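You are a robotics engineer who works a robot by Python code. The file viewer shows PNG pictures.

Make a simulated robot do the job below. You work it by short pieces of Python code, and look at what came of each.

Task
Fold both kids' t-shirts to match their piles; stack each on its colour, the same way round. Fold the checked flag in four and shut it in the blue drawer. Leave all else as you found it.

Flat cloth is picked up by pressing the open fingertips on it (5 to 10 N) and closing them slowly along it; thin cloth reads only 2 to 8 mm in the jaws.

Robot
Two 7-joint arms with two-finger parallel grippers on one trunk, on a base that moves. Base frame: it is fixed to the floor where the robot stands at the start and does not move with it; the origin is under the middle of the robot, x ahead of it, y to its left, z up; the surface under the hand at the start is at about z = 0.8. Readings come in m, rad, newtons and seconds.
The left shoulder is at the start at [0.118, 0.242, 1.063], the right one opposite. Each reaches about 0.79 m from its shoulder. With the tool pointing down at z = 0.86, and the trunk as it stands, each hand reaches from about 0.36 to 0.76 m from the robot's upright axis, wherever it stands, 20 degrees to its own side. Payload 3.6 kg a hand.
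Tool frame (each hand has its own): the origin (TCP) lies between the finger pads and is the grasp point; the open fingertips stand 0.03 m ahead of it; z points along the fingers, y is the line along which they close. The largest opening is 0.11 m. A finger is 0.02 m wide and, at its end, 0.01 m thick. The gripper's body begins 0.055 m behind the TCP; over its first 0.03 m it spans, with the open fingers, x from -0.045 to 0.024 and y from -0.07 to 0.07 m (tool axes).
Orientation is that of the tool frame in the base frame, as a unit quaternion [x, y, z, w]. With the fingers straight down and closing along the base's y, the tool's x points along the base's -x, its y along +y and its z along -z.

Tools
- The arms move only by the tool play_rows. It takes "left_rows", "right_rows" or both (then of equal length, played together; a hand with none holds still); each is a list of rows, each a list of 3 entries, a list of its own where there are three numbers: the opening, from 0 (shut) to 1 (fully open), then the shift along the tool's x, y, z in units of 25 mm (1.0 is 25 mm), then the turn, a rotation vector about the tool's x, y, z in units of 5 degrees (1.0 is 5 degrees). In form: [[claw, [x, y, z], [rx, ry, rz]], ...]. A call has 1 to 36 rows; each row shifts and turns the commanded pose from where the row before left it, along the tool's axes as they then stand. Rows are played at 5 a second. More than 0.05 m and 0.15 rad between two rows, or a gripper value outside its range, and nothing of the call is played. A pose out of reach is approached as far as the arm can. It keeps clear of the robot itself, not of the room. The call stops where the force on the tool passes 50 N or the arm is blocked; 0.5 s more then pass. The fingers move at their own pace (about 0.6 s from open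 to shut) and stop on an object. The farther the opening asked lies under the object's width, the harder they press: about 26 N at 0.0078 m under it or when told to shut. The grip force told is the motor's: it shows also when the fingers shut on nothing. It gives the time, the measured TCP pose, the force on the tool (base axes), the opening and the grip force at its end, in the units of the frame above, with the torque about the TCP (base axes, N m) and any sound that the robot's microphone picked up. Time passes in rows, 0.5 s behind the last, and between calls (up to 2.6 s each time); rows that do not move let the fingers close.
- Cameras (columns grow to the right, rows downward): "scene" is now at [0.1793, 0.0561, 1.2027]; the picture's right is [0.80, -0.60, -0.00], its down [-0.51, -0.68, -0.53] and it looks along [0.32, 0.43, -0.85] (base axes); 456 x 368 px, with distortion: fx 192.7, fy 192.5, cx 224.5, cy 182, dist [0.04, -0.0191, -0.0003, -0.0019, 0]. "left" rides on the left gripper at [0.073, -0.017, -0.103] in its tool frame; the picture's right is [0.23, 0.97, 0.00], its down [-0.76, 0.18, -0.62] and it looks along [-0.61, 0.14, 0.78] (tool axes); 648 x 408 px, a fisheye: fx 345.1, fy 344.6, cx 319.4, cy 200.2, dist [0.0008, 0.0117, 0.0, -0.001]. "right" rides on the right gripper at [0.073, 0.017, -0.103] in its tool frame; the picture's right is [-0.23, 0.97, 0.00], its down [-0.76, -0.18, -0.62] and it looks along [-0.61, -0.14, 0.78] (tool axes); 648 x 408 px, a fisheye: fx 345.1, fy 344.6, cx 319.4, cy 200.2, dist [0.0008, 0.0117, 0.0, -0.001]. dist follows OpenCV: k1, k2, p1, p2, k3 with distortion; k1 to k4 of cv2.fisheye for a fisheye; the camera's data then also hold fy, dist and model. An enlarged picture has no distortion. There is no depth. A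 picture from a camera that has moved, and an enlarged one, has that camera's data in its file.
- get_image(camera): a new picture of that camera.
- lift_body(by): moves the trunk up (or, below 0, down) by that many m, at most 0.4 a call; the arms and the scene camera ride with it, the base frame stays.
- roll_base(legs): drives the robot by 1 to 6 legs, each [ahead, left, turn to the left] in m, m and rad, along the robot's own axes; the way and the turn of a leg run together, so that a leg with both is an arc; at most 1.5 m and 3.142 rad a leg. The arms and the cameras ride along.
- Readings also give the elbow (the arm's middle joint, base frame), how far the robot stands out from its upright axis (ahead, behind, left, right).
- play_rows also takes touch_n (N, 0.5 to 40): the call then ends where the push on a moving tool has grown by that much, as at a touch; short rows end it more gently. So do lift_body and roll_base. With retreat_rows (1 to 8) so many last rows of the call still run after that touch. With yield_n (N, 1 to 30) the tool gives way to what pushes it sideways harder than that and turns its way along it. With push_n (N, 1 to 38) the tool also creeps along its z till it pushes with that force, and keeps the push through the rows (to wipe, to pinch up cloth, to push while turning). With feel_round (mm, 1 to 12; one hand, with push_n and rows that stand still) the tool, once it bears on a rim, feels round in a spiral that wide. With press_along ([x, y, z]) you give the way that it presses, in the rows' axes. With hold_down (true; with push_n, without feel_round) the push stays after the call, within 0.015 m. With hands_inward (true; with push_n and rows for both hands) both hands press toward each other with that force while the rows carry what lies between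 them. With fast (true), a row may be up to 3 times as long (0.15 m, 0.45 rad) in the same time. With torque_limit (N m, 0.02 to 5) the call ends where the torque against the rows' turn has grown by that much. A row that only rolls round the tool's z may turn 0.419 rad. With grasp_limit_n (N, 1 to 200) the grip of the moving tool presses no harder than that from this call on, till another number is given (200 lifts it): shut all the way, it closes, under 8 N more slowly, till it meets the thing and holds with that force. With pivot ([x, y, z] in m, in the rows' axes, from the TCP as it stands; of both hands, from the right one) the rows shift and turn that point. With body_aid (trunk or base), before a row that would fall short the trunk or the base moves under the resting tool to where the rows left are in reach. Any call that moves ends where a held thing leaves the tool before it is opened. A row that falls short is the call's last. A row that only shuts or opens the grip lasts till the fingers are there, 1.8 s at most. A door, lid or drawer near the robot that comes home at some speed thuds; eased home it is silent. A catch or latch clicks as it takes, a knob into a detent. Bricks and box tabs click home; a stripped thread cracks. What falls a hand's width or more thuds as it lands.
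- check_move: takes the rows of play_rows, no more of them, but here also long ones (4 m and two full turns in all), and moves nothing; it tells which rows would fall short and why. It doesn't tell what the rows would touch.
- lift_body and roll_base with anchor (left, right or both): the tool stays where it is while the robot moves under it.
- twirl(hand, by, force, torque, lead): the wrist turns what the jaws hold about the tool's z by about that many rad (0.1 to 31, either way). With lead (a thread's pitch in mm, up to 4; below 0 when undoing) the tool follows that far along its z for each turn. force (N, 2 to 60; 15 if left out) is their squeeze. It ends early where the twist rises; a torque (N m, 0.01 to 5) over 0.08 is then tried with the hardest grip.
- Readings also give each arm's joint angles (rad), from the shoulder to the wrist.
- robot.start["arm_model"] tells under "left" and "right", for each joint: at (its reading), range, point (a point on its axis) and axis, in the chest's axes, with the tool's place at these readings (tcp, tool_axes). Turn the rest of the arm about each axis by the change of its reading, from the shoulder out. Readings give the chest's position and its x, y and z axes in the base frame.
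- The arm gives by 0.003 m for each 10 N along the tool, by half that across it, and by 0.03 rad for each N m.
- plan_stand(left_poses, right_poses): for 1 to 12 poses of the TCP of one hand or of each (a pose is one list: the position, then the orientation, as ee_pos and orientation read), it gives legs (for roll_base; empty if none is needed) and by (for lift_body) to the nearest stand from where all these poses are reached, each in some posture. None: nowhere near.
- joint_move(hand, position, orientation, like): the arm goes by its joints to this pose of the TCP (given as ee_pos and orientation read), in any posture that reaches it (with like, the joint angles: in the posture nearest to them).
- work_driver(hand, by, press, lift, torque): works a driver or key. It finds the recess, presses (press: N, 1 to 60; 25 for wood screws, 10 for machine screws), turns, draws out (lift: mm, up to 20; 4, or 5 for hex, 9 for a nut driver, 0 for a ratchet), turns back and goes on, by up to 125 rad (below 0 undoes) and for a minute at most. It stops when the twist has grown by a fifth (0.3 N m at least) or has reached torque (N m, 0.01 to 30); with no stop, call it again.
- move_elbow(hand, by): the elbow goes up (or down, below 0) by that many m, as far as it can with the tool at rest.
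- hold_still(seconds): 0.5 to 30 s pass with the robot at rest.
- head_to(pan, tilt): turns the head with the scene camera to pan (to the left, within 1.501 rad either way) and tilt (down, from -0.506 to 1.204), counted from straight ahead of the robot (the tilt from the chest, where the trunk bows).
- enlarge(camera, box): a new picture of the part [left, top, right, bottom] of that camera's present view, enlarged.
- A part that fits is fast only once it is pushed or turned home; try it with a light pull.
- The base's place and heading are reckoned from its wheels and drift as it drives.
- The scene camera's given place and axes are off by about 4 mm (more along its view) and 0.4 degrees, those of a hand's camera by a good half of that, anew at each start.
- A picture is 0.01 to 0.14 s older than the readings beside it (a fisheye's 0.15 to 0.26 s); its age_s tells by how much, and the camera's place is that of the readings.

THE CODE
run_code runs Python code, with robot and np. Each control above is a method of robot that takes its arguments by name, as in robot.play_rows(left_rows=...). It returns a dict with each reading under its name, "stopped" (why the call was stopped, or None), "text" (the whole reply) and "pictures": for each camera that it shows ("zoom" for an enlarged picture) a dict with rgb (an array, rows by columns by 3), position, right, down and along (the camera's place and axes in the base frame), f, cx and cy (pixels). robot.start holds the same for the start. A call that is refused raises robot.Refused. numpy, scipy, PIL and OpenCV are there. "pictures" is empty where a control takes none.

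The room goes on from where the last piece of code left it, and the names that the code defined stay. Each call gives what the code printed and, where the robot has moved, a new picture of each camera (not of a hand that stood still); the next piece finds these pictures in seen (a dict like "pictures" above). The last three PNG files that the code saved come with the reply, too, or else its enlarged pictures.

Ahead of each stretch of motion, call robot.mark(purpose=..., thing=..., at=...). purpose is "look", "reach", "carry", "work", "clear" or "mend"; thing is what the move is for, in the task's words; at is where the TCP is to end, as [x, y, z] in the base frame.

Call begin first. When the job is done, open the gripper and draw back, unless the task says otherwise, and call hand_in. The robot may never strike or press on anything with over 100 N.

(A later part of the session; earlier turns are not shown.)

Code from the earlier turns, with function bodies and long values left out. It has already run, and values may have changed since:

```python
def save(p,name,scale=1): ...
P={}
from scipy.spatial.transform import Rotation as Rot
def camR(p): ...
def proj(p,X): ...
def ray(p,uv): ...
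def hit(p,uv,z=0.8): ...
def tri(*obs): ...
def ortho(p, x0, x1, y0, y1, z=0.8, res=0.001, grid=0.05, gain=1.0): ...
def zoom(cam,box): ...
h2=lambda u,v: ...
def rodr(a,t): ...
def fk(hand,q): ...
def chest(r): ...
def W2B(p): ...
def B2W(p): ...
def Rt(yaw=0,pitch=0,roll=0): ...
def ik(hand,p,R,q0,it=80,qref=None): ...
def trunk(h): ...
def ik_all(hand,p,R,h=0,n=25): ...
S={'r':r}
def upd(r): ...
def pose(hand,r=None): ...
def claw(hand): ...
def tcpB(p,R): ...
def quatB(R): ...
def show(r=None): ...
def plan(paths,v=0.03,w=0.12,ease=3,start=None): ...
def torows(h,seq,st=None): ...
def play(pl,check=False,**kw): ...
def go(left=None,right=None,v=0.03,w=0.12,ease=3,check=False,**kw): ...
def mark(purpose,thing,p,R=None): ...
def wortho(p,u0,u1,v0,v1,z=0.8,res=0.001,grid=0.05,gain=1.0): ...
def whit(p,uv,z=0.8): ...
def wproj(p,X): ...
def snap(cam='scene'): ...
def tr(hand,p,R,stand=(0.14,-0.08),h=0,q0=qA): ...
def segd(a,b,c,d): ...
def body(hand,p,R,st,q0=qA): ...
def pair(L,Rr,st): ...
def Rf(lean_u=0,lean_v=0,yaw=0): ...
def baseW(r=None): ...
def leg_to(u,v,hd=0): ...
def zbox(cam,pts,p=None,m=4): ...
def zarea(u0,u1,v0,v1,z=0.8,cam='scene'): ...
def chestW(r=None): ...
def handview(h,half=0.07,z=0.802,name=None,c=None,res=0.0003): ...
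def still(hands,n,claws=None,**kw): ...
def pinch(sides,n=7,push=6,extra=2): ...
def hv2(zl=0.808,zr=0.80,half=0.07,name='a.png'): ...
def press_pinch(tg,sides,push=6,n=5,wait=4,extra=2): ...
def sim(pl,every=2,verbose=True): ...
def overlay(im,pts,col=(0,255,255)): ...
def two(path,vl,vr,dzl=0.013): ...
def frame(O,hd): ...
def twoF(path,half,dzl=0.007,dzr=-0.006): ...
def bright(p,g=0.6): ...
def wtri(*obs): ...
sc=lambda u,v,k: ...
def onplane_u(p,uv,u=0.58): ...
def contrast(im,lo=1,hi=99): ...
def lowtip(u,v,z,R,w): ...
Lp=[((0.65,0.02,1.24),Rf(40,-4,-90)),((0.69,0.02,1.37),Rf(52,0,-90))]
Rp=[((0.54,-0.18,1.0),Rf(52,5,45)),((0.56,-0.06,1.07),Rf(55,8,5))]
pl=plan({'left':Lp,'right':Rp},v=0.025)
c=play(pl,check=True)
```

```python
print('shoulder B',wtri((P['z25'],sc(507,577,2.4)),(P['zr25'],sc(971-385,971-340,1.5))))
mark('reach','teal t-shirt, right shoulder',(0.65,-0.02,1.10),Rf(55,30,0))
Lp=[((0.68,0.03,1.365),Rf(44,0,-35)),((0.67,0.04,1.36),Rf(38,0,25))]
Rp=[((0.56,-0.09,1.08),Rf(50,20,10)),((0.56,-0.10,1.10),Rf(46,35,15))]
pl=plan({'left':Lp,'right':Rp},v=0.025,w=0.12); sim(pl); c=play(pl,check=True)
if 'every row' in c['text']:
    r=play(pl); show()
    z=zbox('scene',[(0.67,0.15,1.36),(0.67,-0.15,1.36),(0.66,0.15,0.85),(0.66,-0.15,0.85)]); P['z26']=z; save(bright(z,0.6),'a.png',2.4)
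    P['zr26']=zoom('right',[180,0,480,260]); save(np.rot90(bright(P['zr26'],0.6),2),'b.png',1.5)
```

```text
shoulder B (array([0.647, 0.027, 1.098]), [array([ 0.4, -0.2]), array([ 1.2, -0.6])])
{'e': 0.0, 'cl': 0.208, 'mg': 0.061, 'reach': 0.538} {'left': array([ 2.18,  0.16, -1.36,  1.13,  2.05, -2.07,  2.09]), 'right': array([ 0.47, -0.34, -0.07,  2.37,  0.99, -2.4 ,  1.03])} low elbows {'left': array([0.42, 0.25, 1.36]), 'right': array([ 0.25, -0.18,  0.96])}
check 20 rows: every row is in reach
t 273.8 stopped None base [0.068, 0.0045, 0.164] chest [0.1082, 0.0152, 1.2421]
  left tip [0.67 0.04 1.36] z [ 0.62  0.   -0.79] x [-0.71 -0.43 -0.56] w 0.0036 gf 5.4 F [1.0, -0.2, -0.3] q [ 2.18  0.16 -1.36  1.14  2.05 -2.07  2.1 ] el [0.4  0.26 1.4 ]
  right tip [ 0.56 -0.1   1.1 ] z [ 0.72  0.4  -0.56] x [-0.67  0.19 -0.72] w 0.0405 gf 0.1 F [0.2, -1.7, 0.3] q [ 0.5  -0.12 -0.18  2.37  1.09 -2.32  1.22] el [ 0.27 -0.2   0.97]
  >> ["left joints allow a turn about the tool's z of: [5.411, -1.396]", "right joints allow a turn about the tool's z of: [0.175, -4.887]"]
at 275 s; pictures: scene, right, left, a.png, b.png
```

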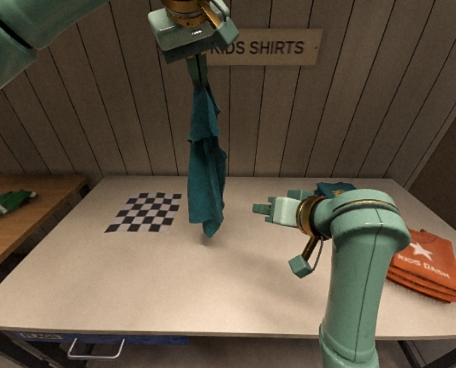

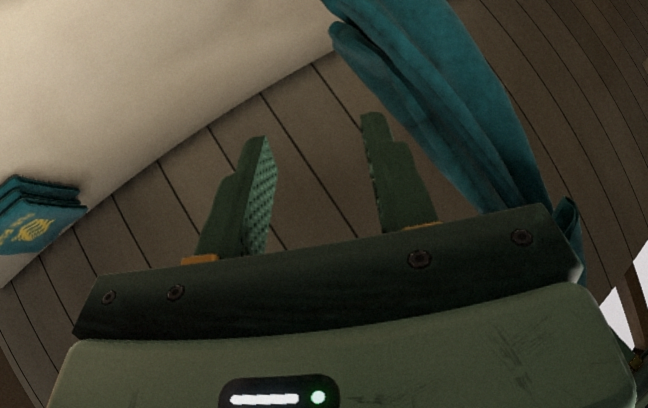

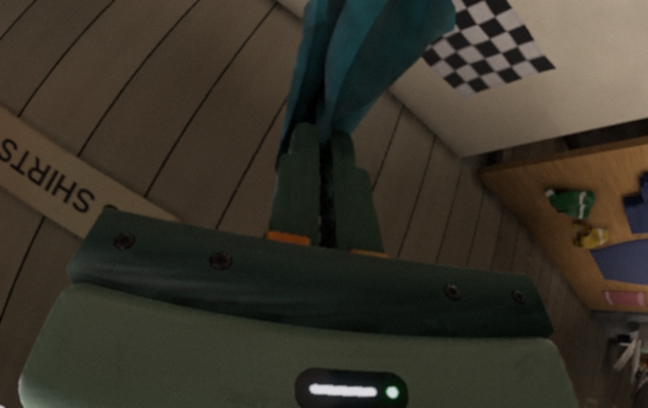

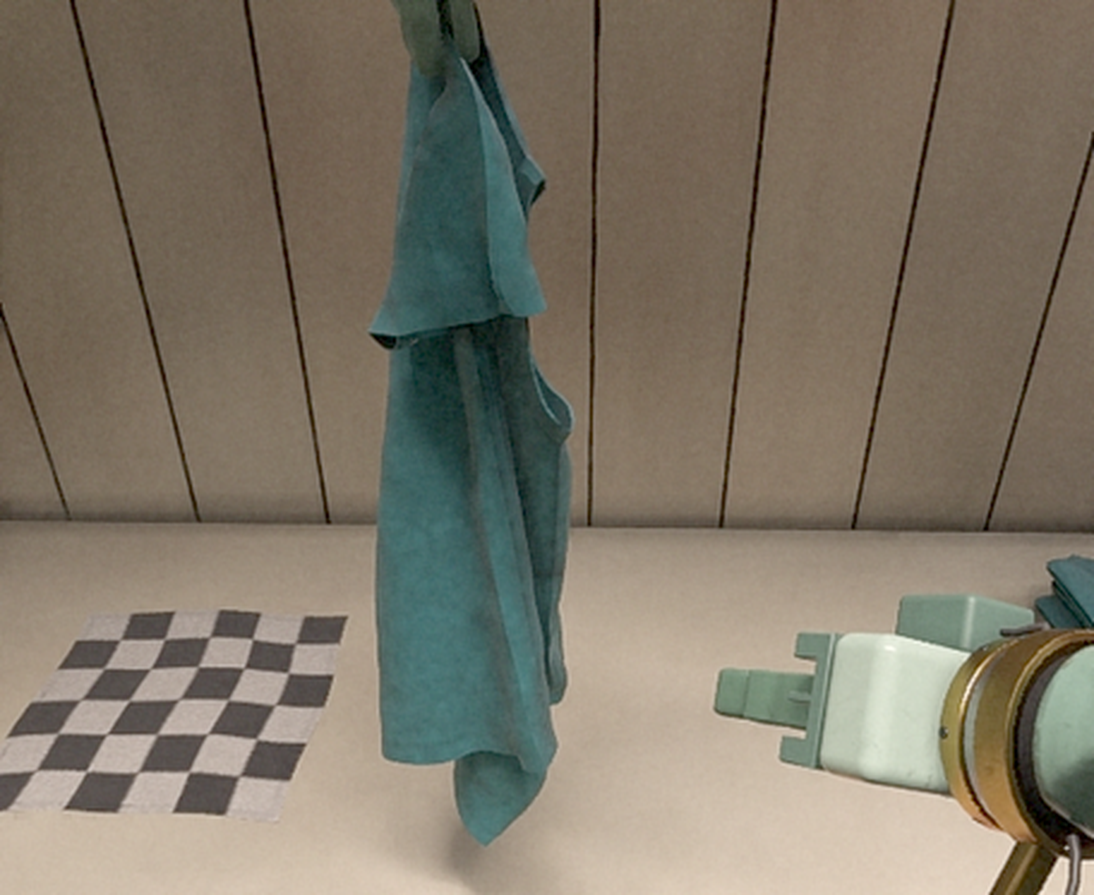

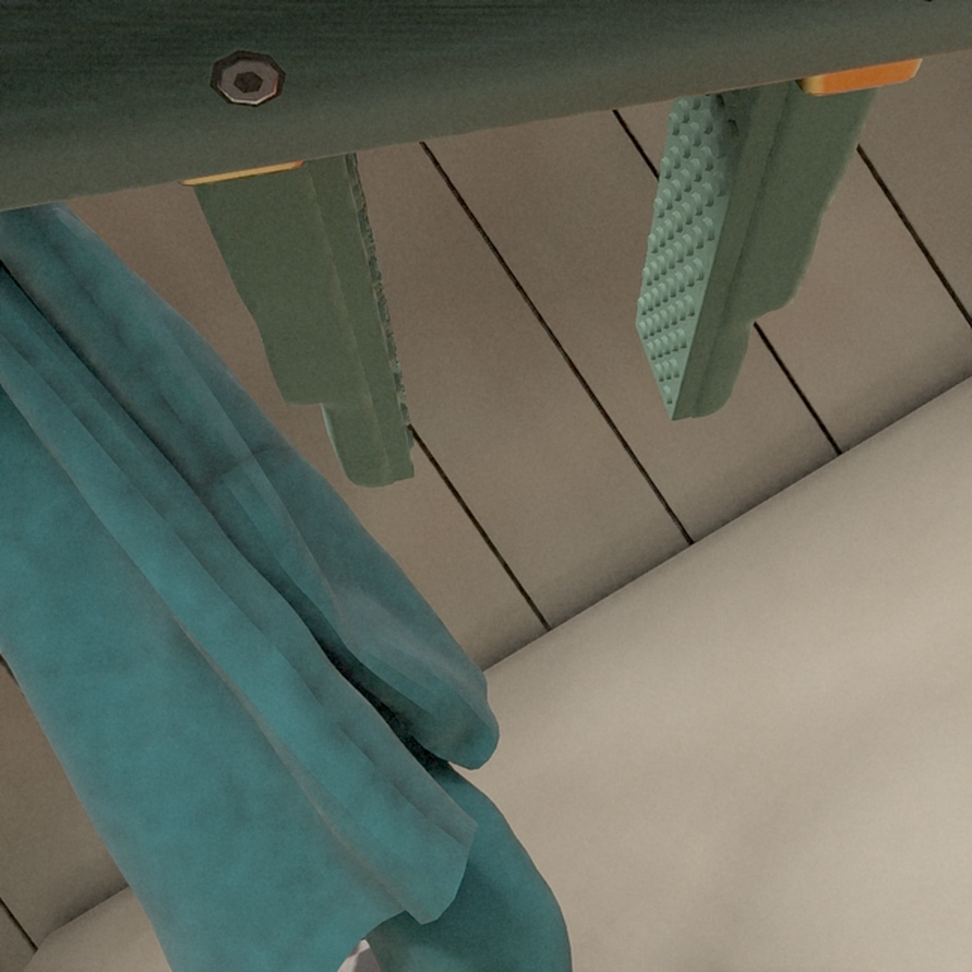

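```python
P['z26b']=zoom('scene',[190,140,245,215]); save(contrast(P['z26b']),'a.png',2.2)
P['zr26b']=zoom('right',[330,40,480,190]); save(np.rot90(contrast(P['zr26b']),2),'b.png',1.5)
rr=lambda u,v: sc(971-u,971-v,1.5)
print('seam',wtri((P['z26'],sc(557,577,2.4)),(P['zr26'],rr(257,455))))
print('hemA?',wtri((P['z26'],sc(556,750,2.4)),(P['zr26'],rr(475,828))))
print('sleeve tip',wtri((P['z26'],sc(556,703,2.4)),(P['zr26'],rr(470,768))))
print(B2W(P['zr26']['position']))
```

```text
seam (array([ 0.661, -0.005,  1.102]), [array([ 3.7, -3.3]), array([  6.3, -14.6])])
hemA? (array([ 0.65 , -0.001,  0.982]), [array([ 1.5, -2.7]), array([  1.3, -12.2])])
sleeve tip (array([0.682, 0.002, 0.985]), [array([-0.1,  0.1]), array([-0.1,  0.5])])
[ 0.412 -0.124  1.129]
at 275 s; pictures: a.png, b.png
```

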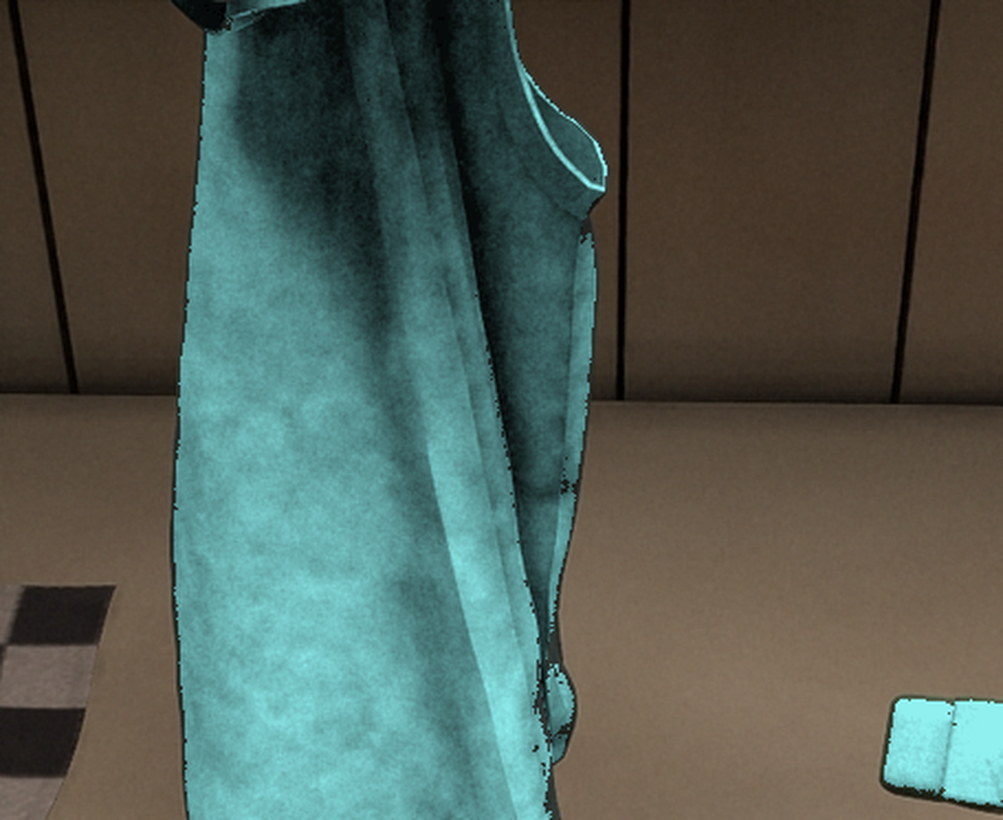

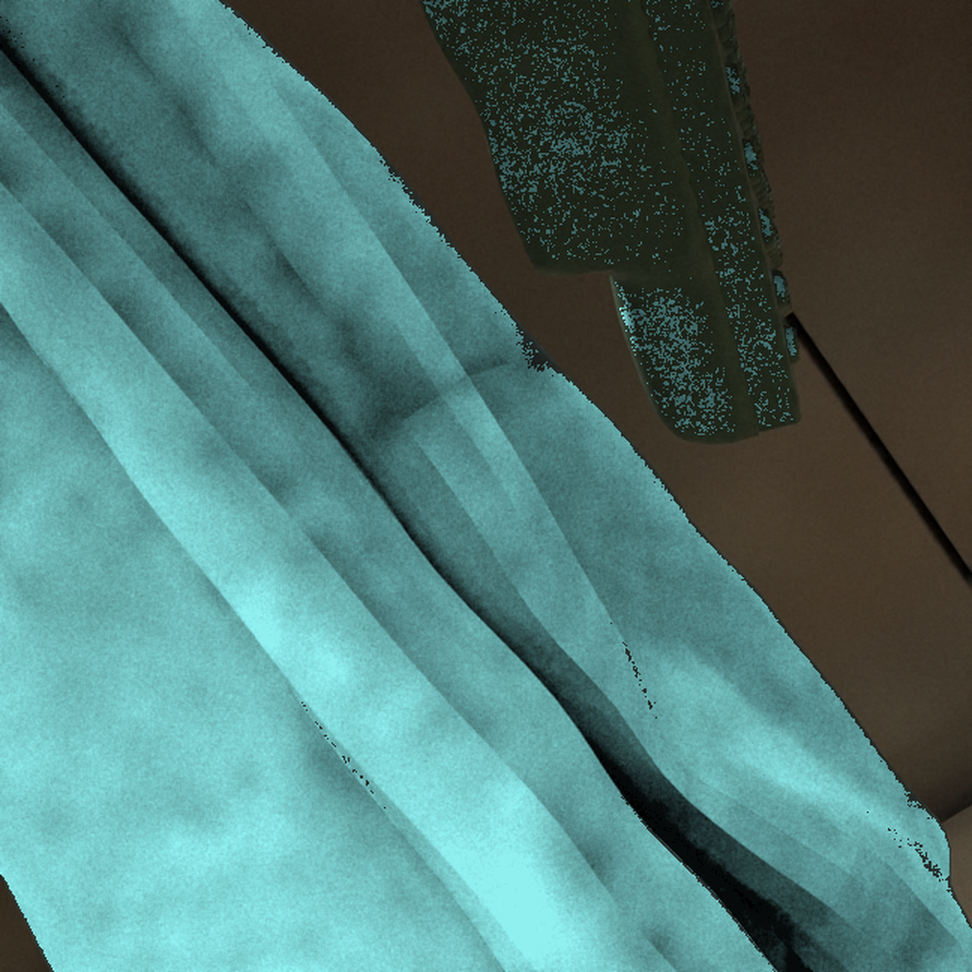

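```python
X,e=wtri((P['z26b'],sc(577,487,2.2)),(P['zr26b'],rr(470,380))); print(X,e)
print('neighbour',wtri((P['z26b'],sc(512,490,2.2)),(P['zr26b'],rr(360,470))))
Rz=lambda a: Rot.from_euler('z',a,degrees=True).as_matrix()
Rb=Rz(40)@Rf(70,0,0); XB=X+[0,0,-0.008]
mark('reach','teal t-shirt, right shoulder',XB+0.015*Rb[:,2],Rb)
pl=plan({'right':[(XB-0.04*Rb[:,2],Rb,0.024/0.11)]},v=0.025,ease=2); sim(pl); c=play(pl,check=True)
def tipline(h,n=0.06):
    p,R=pose(h); w=S['r'][h+'_gripper_width']/2
    return [[p+R[:,1]*s_*w+R[:,2]*t for t in (0,n)] for s_ in (-1,1)]
if 'every row' in c['text']:
    r=play(pl); show()
    P['zr27']=zoom('right',[210,20,430,230]); save(np.rot90(overlay({**P['zr27'],'rgb':bright(P['zr27'],0.55)},tipline('right')+[[X-[0,0,0.002],X+[0,0,0.002]]]),2),'b.png',1.5)
    P['z27']=zoom('scene',[190,140,265,215]); save(overlay({**P['z27'],'rgb':bright(P['z27'],0.55)},tipline('right')),'a.png',2.2)
```

```text
[ 0.66  -0.008  1.105] [array([ 2.7, -2.5]), array([ 3.9, -9.9])]
neighbour (array([0.658, 0.01 , 1.104]), [array([ 0.7, -0.8]), array([ 0.9, -2.8])])
{'e': 0.0, 'cl': 0.212, 'mg': 0.152, 'reach': 0.537} {'left': array([ 2.18,  0.16, -1.36,  1.14,  2.04, -2.07,  2.1 ]), 'right': array([ 0.59,  0.08, -0.34,  2.06,  0.94, -1.49,  0.34])} low elbows {'left': array([0.4 , 0.26, 1.4 ]), 'right': array([ 0.28, -0.23,  0.96])}
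check 8 rows: every row is in reach
t 277.2 stopped None base [0.068, 0.0045, 0.164] chest [0.1083, 0.0151, 1.2421]
  left tip [0.67 0.04 1.36] z [ 0.62  0.   -0.79] x [-0.71 -0.43 -0.56] w 0.0036 gf 6.2 F [0.9, -0.2, -0.5] q [ 2.18  0.16 -1.36  1.14  2.05 -2.07  2.1 ] el [0.4  0.26 1.4 ]
  right tip [ 0.631 -0.032  1.11 ] z [ 0.72  0.6  -0.34] x [-0.26 -0.22 -0.94] w 0.0234 gf 0.0 F [0.8, -1.3, 0.9] q [ 0.58  0.07 -0.33  2.06  0.94 -1.5   0.33] el [ 0.3  -0.26  0.98]
  >> ["right joints allow a turn about the tool's z of: [0.873, -5.76]"]
at 277 s; pictures: scene, right, b.png, a.png
```

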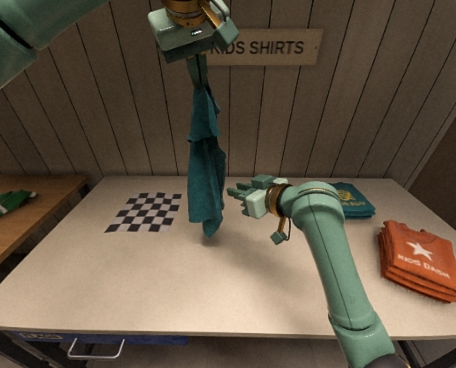

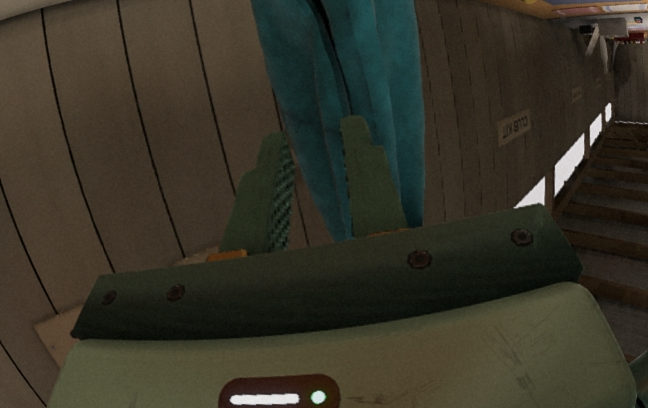

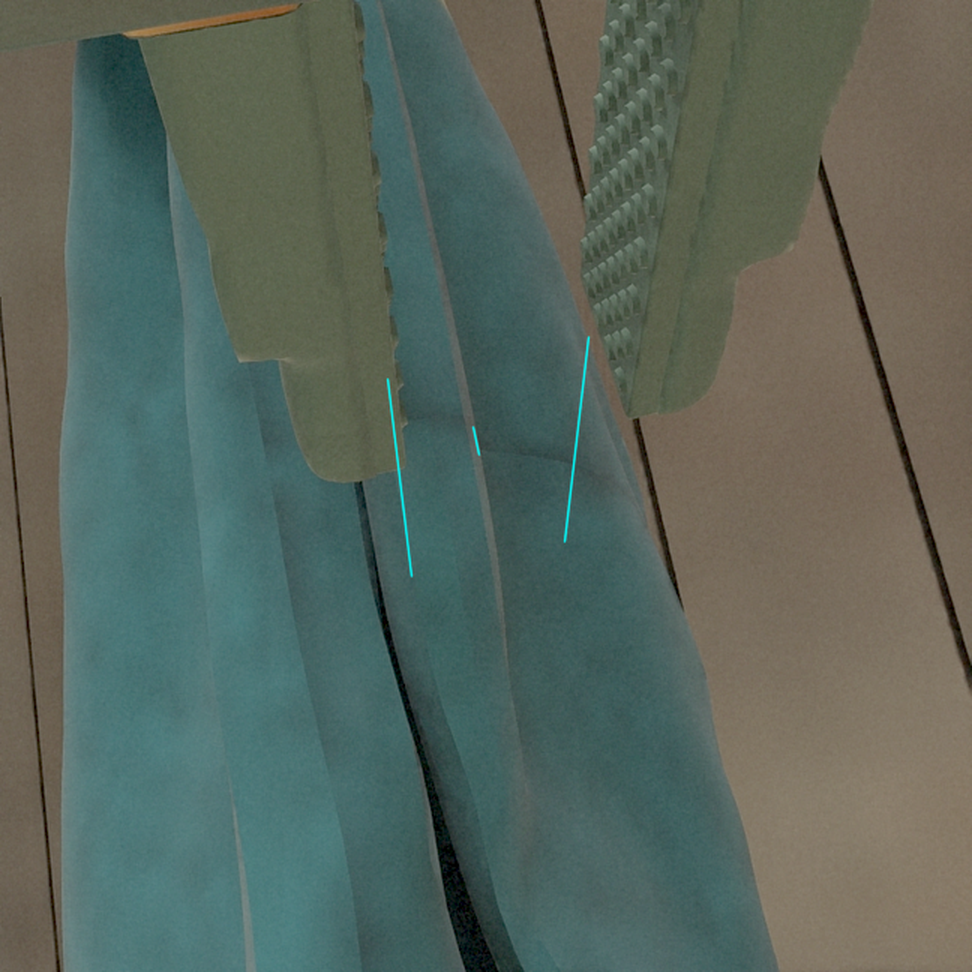

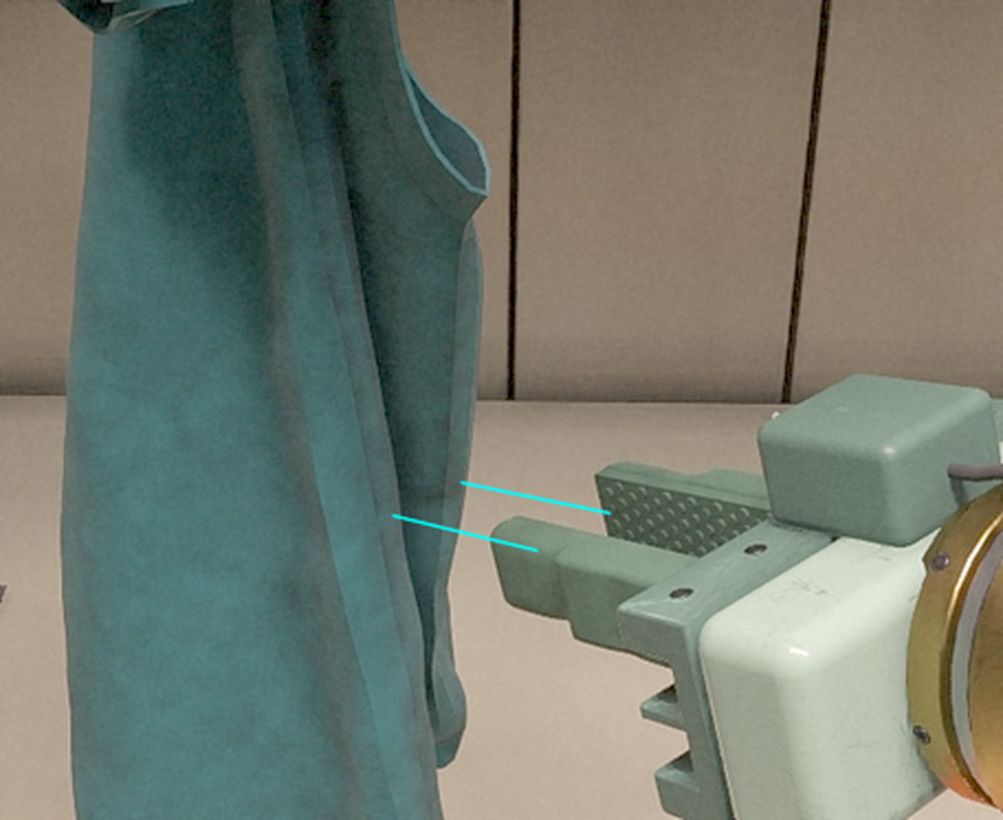

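```python
tgt=XB+0.022*Rb[:,2]-0.002*Rb[:,1]
pl=plan({'right':[(XB-0.015*Rb[:,2]-0.002*Rb[:,1],Rb,0.028/0.11),(tgt,Rb,0.028/0.11)]},v=0.012,ease=1)
pl['right']+=[(tgt,Rb,w/0.11) for w in (0.018,0,0)]
r=play(pl); show()
save(np.rot90(bright(zoom('right',[210,20,430,230]),0.55),2),'b.png',1.5)
save(bright(zoom('scene',[190,140,265,215]),0.55),'a.png',2.2)
```

```text
t 279.8 stopped None base [0.068, 0.0045, 0.164] chest [0.1083, 0.0152, 1.2421]
  left tip [0.67 0.04 1.36] z [ 0.62  0.   -0.79] x [-0.71 -0.43 -0.56] w 0.0036 gf 5.6 F [0.9, -0.2, -0.3] q [ 2.18  0.16 -1.36  1.14  2.05 -2.07  2.1 ] el [0.4  0.26 1.4 ]
  right tip [0.677 0.003 1.089] z [ 0.72  0.6  -0.34] x [-0.26 -0.22 -0.94] w 0.0015 gf 25.8 F [0.4, -1.5, 0.8] q [ 0.65  0.   -0.38  1.82  0.83 -1.31  0.22] el [ 0.31 -0.23  0.99]
  >> ["right joints allow a turn about the tool's z of: [0.698, -5.76]"]
at 280 s; pictures: scene, right, b.png, a.png
```

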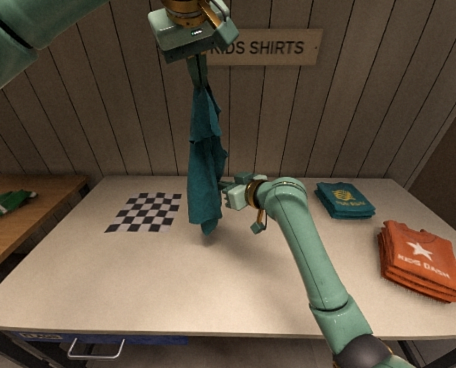

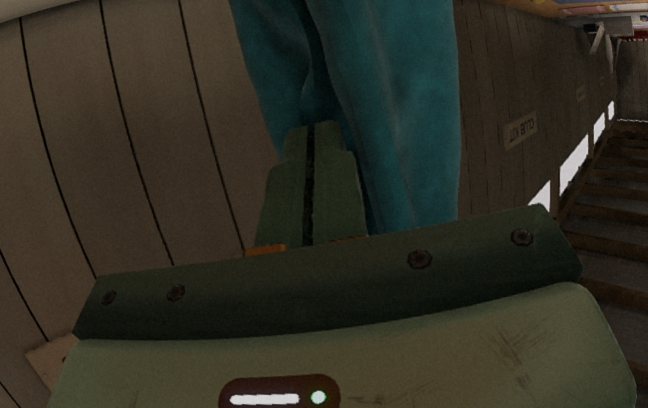

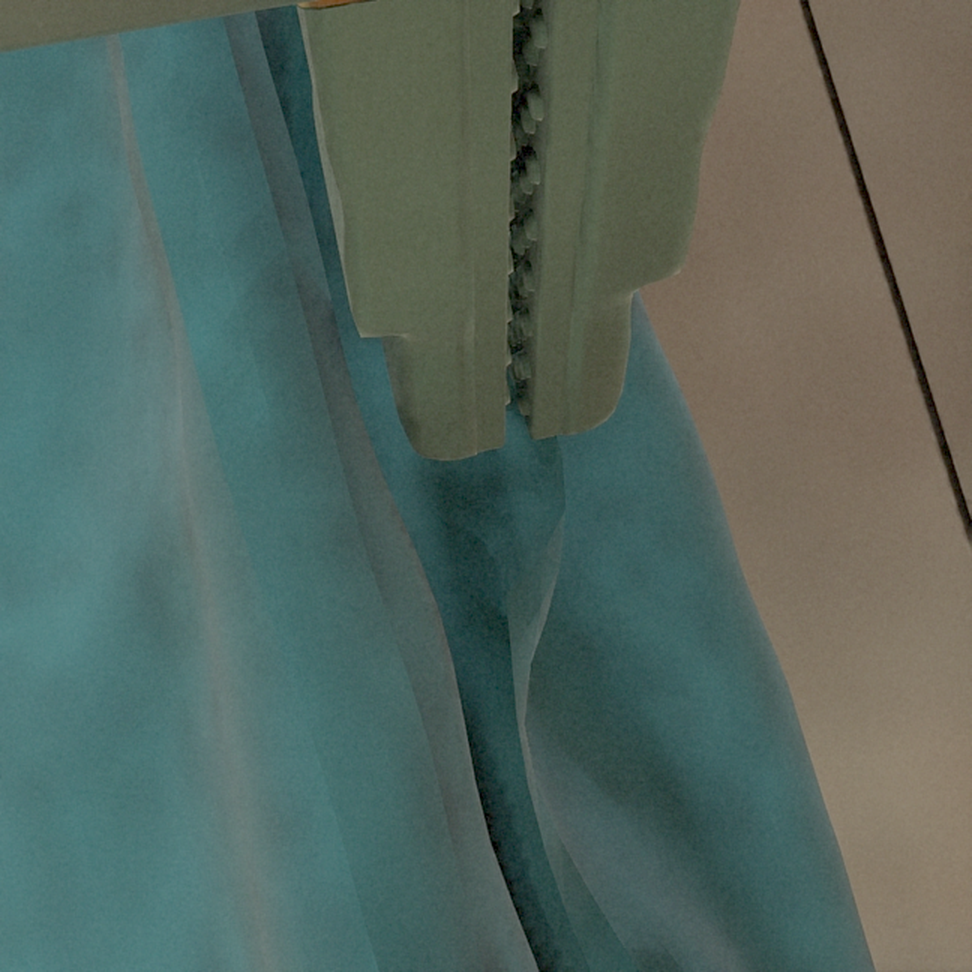

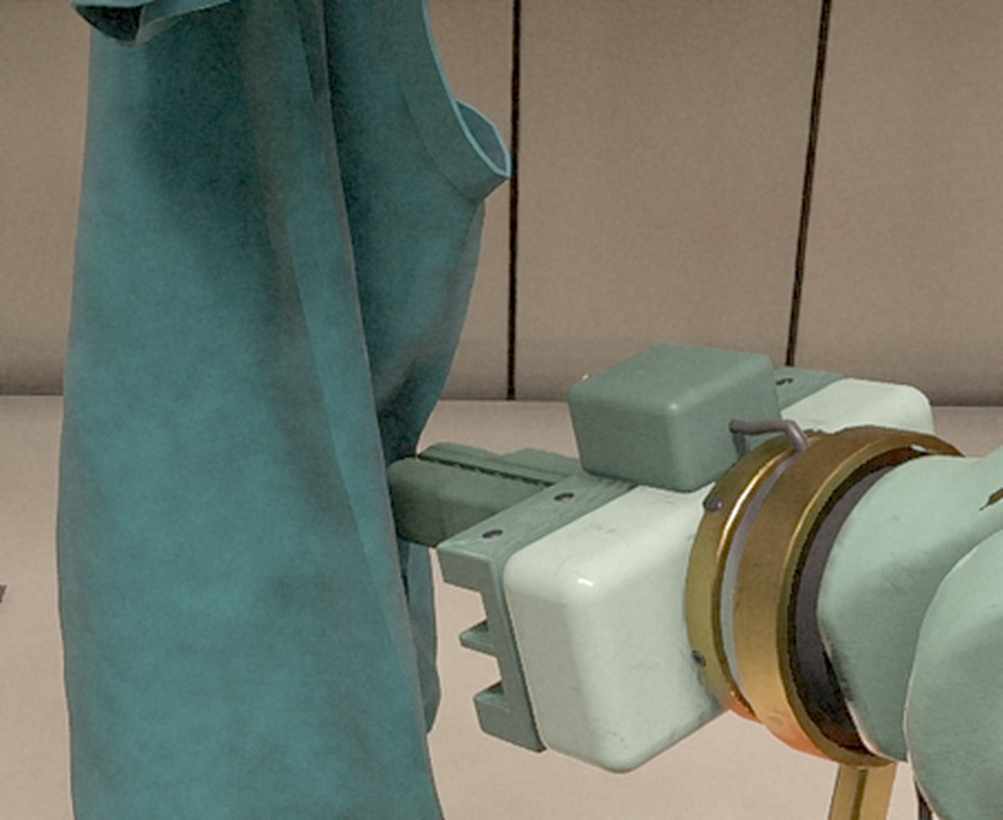

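```python
mark('work','teal t-shirt, spread by the shoulders',tgt-0.045*Rb[:,2]+[0,0,0.0],Rb)
r=go(right=[(tgt-0.045*Rb[:,2]+[0,0,-0.005],Rb,0)],v=0.012,ease=1); show()
save(np.rot90(bright(zoom('right',[210,20,430,230]),0.55),2),'b.png',1.5)
save(bright(zoom('scene',[190,140,265,215]),0.55),'a.png',2.2)
```

```text
t 281.9 stopped None base [0.068, 0.0045, 0.164] chest [0.1083, 0.0151, 1.2422]
  left tip [0.67 0.04 1.36] z [ 0.62  0.   -0.79] x [-0.71 -0.43 -0.56] w 0.0036 gf 6.0 F [0.9, -0.3, -0.2] q [ 2.18  0.16 -1.36  1.14  2.05 -2.07  2.1 ] el [0.4  0.26 1.4 ]
  right tip [ 0.644 -0.023  1.1  ] z [ 0.72  0.6  -0.34] x [-0.26 -0.22 -0.94] w 0.0015 gf 25.7 F [0.6, -1.7, 1.0] q [ 0.59  0.05 -0.34  2.    0.9  -1.43  0.28] el [ 0.3  -0.25  0.98]
  >> ["right joints allow a turn about the tool's z of: [0.873, -5.76]"]
at 282 s; pictures: scene, right, b.png, a.png
```

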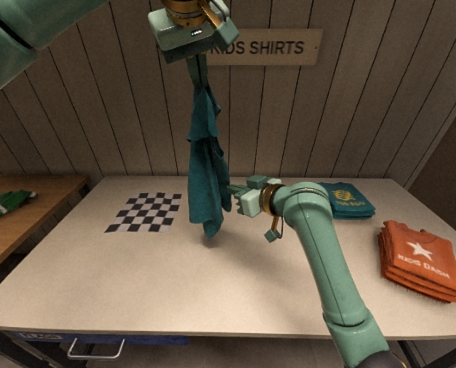

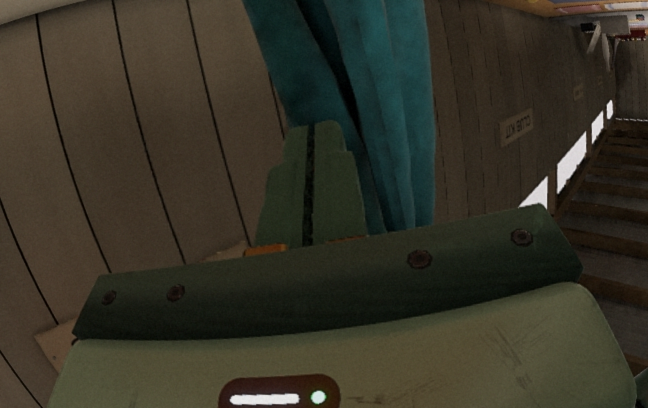

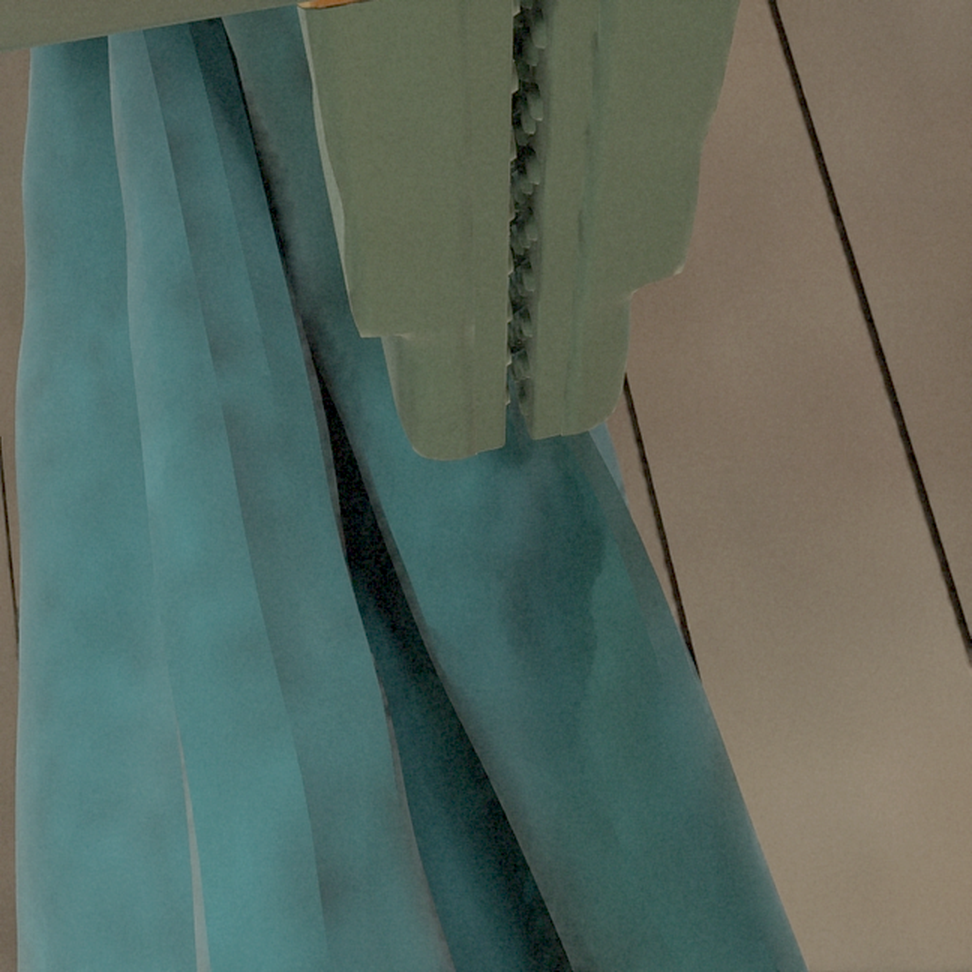

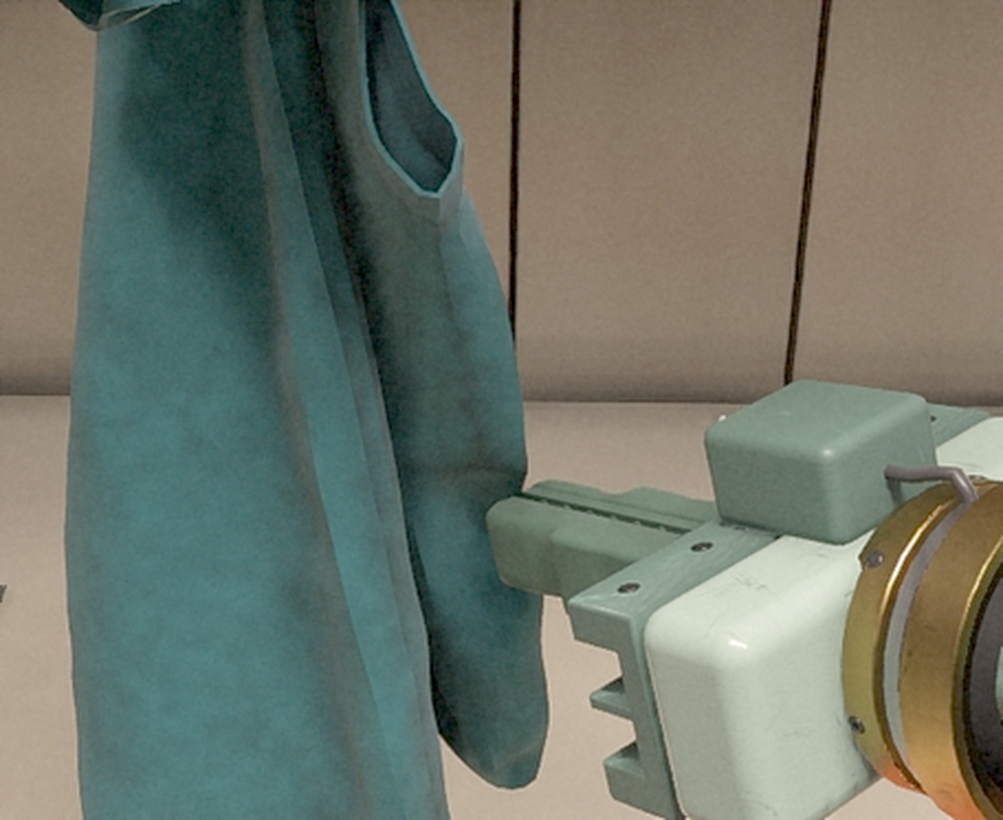

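```python
mark('work','teal t-shirt, spread by the shoulders',(0.62,-0.157,1.30),Rf(45,0,90))
C_=np.array([0.64,-0.01,1.25])
def pr(ang,c,half=0.134): 
    d=np.array([0,np.sin(np.radians(ang)),np.cos(np.radians(ang))]); return c+half*d,c-half*d
a1,b1=pr(40,np.array([0.645,-0.005,1.25])); a2,b2=pr(68,np.array([0.63,-0.01,1.28]),0.135); a3,b3=pr(90,np.array([0.62,-0.02,1.305]),0.137)
Lp=[(a1,Rf(40,0,-20)),(a2,Rf(43,0,-60)),(a3+[0,0,0.006],Rf(45,0,-90))]
Rp=[(b1,Rz(27)@Rf(62,0,32)),(b2,Rz(12)@Rf(52,0,64)),(b3-[0,0,0.006],Rf(45,0,90))]
pl=plan({'left':Lp,'right':Rp},v=0.025,w=0.12); sim(pl); c=play(pl,check=True)
if 'every row' in c['text']:
    r=play(pl); show()
    z=zbox('scene',[(0.62,0.24,1.36),(0.62,-0.28,1.36),(0.62,0.24,0.85),(0.62,-0.28,0.85)]); P['z28']=z; save(bright(z,0.55),'a.png',2.4)
```

```text
{'e': 0.0, 'cl': 0.172, 'mg': 0.07, 'reach': 0.537} {'left': array([ 1.88,  0.47, -1.06,  1.79,  1.99, -2.38,  0.44]), 'right': array([ 1.63,  0.42, -0.76,  1.85,  2.11, -2.79,  0.59])} low elbows {'left': array([0.41, 0.36, 1.31]), 'right': array([ 0.3 , -0.25,  0.98])}
check 20 rows: every row is in reach
t 286.7 stopped None base [0.068, 0.0045, 0.164] chest [0.1084, 0.0152, 1.242]
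  left tip [0.621 0.118 1.311] z [ 0.71  0.   -0.7 ] x [-0.  1. -0.] w 0.0036 gf 5.5 F [1.2, -0.3, -0.1] q [ 1.87  0.47 -1.05  1.79  1.99 -2.4   0.44] el [0.41 0.36 1.31]
  right tip [ 0.621 -0.156  1.299] z [ 0.71 -0.   -0.71] x [ 0.01 -1.    0.01] w 0.0015 gf 26.5 F [0.0, -0.4, -1.2] q [ 1.76  0.52 -0.94  1.85  1.98 -2.46  0.41] el [ 0.41 -0.38  1.28]
  >> ["left joints allow a turn about the tool's z of: [3.665, -2.793]", "right joints allow a turn about the tool's z of: [2.793, -3.491]"]
at 287 s; pictures: scene, right, left, a.png
```

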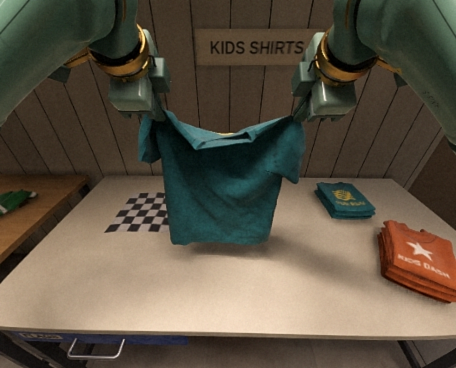

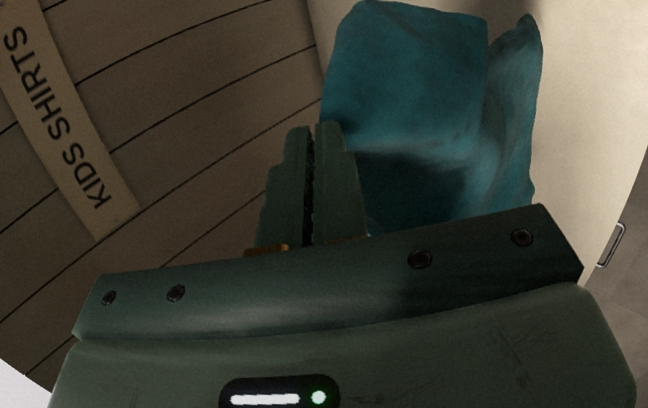

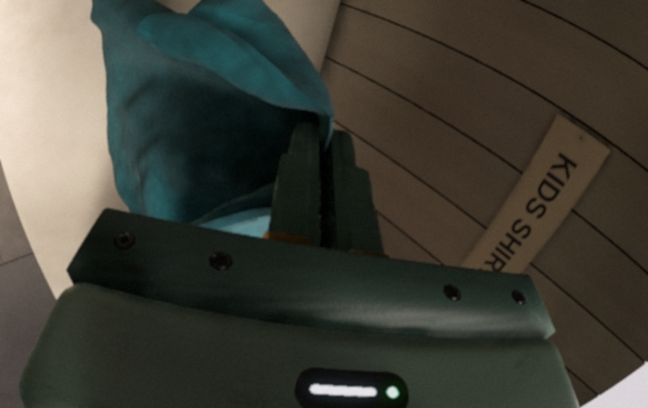

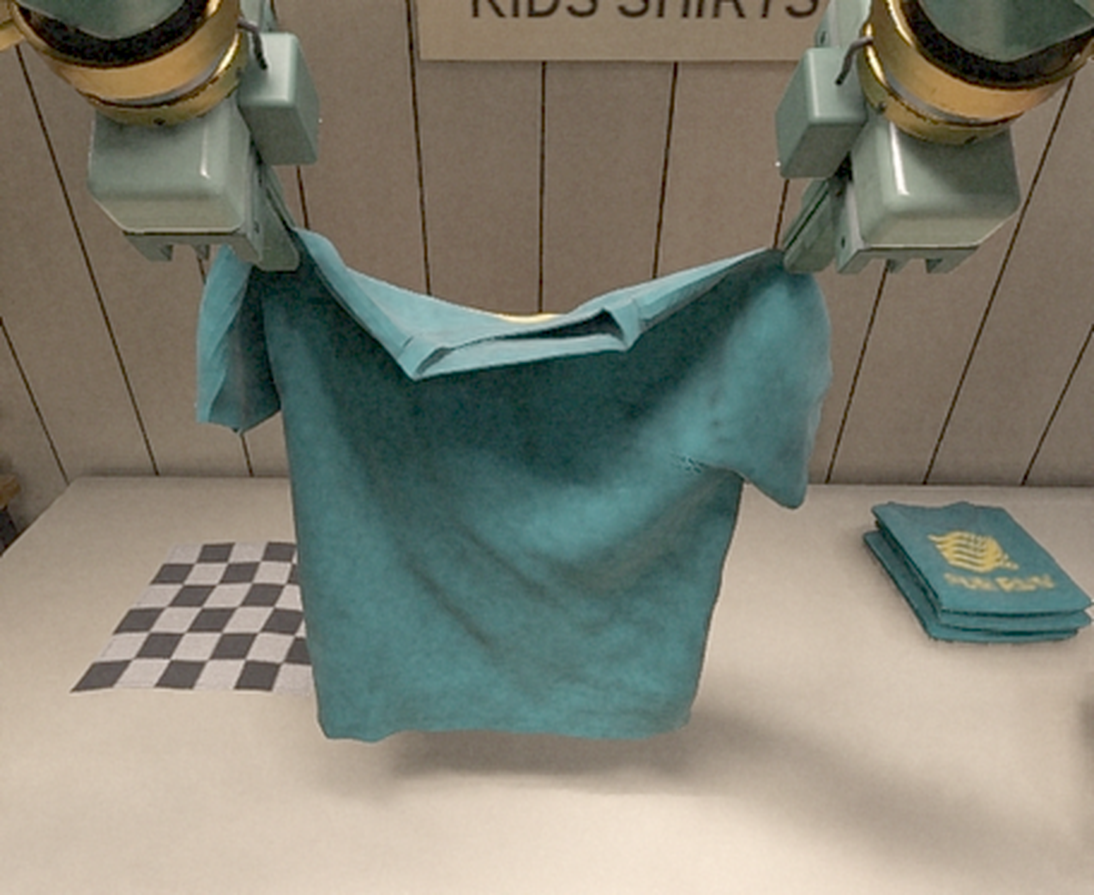

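```python
Lp=[((0.62,0.129,1.311),Rf(38,0,-80))]
Rp=[((0.62,-0.168,1.299),Rf(38,0,60))]
pl=plan({'left':Lp,'right':Rp},v=0.004,w=0.08,ease=1); sim(pl); c=play(pl,check=True)
if 'every row' in c['text']:
    r=play(pl,touch_n=4); show()
    z=zbox('scene',[(0.62,0.24,1.36),(0.62,-0.28,1.36),(0.62,0.24,0.85),(0.62,-0.28,0.85)]); P['z29']=z; save(bright(z,0.55),'a.png',2.4)
```

```text
{'e': 0.0, 'cl': 0.175, 'mg': 0.407, 'reach': 0.444} {'left': array([ 1.93,  0.48, -1.1 ,  1.68,  2.13, -2.39,  0.57]), 'right': array([ 1.87,  0.56, -1.05,  1.73,  2.11, -2.38,  0.86])} low elbows {'left': array([0.41, 0.36, 1.31]), 'right': array([ 0.41, -0.38,  1.28])}
check 8 rows: every row is in reach
t 289.5 stopped None base [0.068, 0.0045, 0.164] chest [0.1082, 0.0152, 1.242]
  left tip [0.619 0.129 1.311] z [ 0.62 -0.   -0.79] x [-0.13  0.99 -0.11] w 0.0036 gf 6.0 F [1.2, -0.5, -0.1] q [ 1.94  0.49 -1.1   1.69  2.13 -2.38  0.56] el [0.4  0.36 1.33]
  right tip [ 0.619 -0.168  1.3  ] z [ 0.61 -0.   -0.79] x [-0.4  -0.86 -0.3 ] w 0.0015 gf 25.8 F [0.1, -0.1, -1.5] q [ 1.89  0.56 -1.08  1.73  2.12 -2.36  0.86] el [ 0.39 -0.39  1.31]
  >> ["left joints allow a turn about the tool's z of: [3.84, -3.142]", "right joints allow a turn about the tool's z of: [2.443, -4.014]"]
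at 290 s; pictures: scene, right, left, a.png
```

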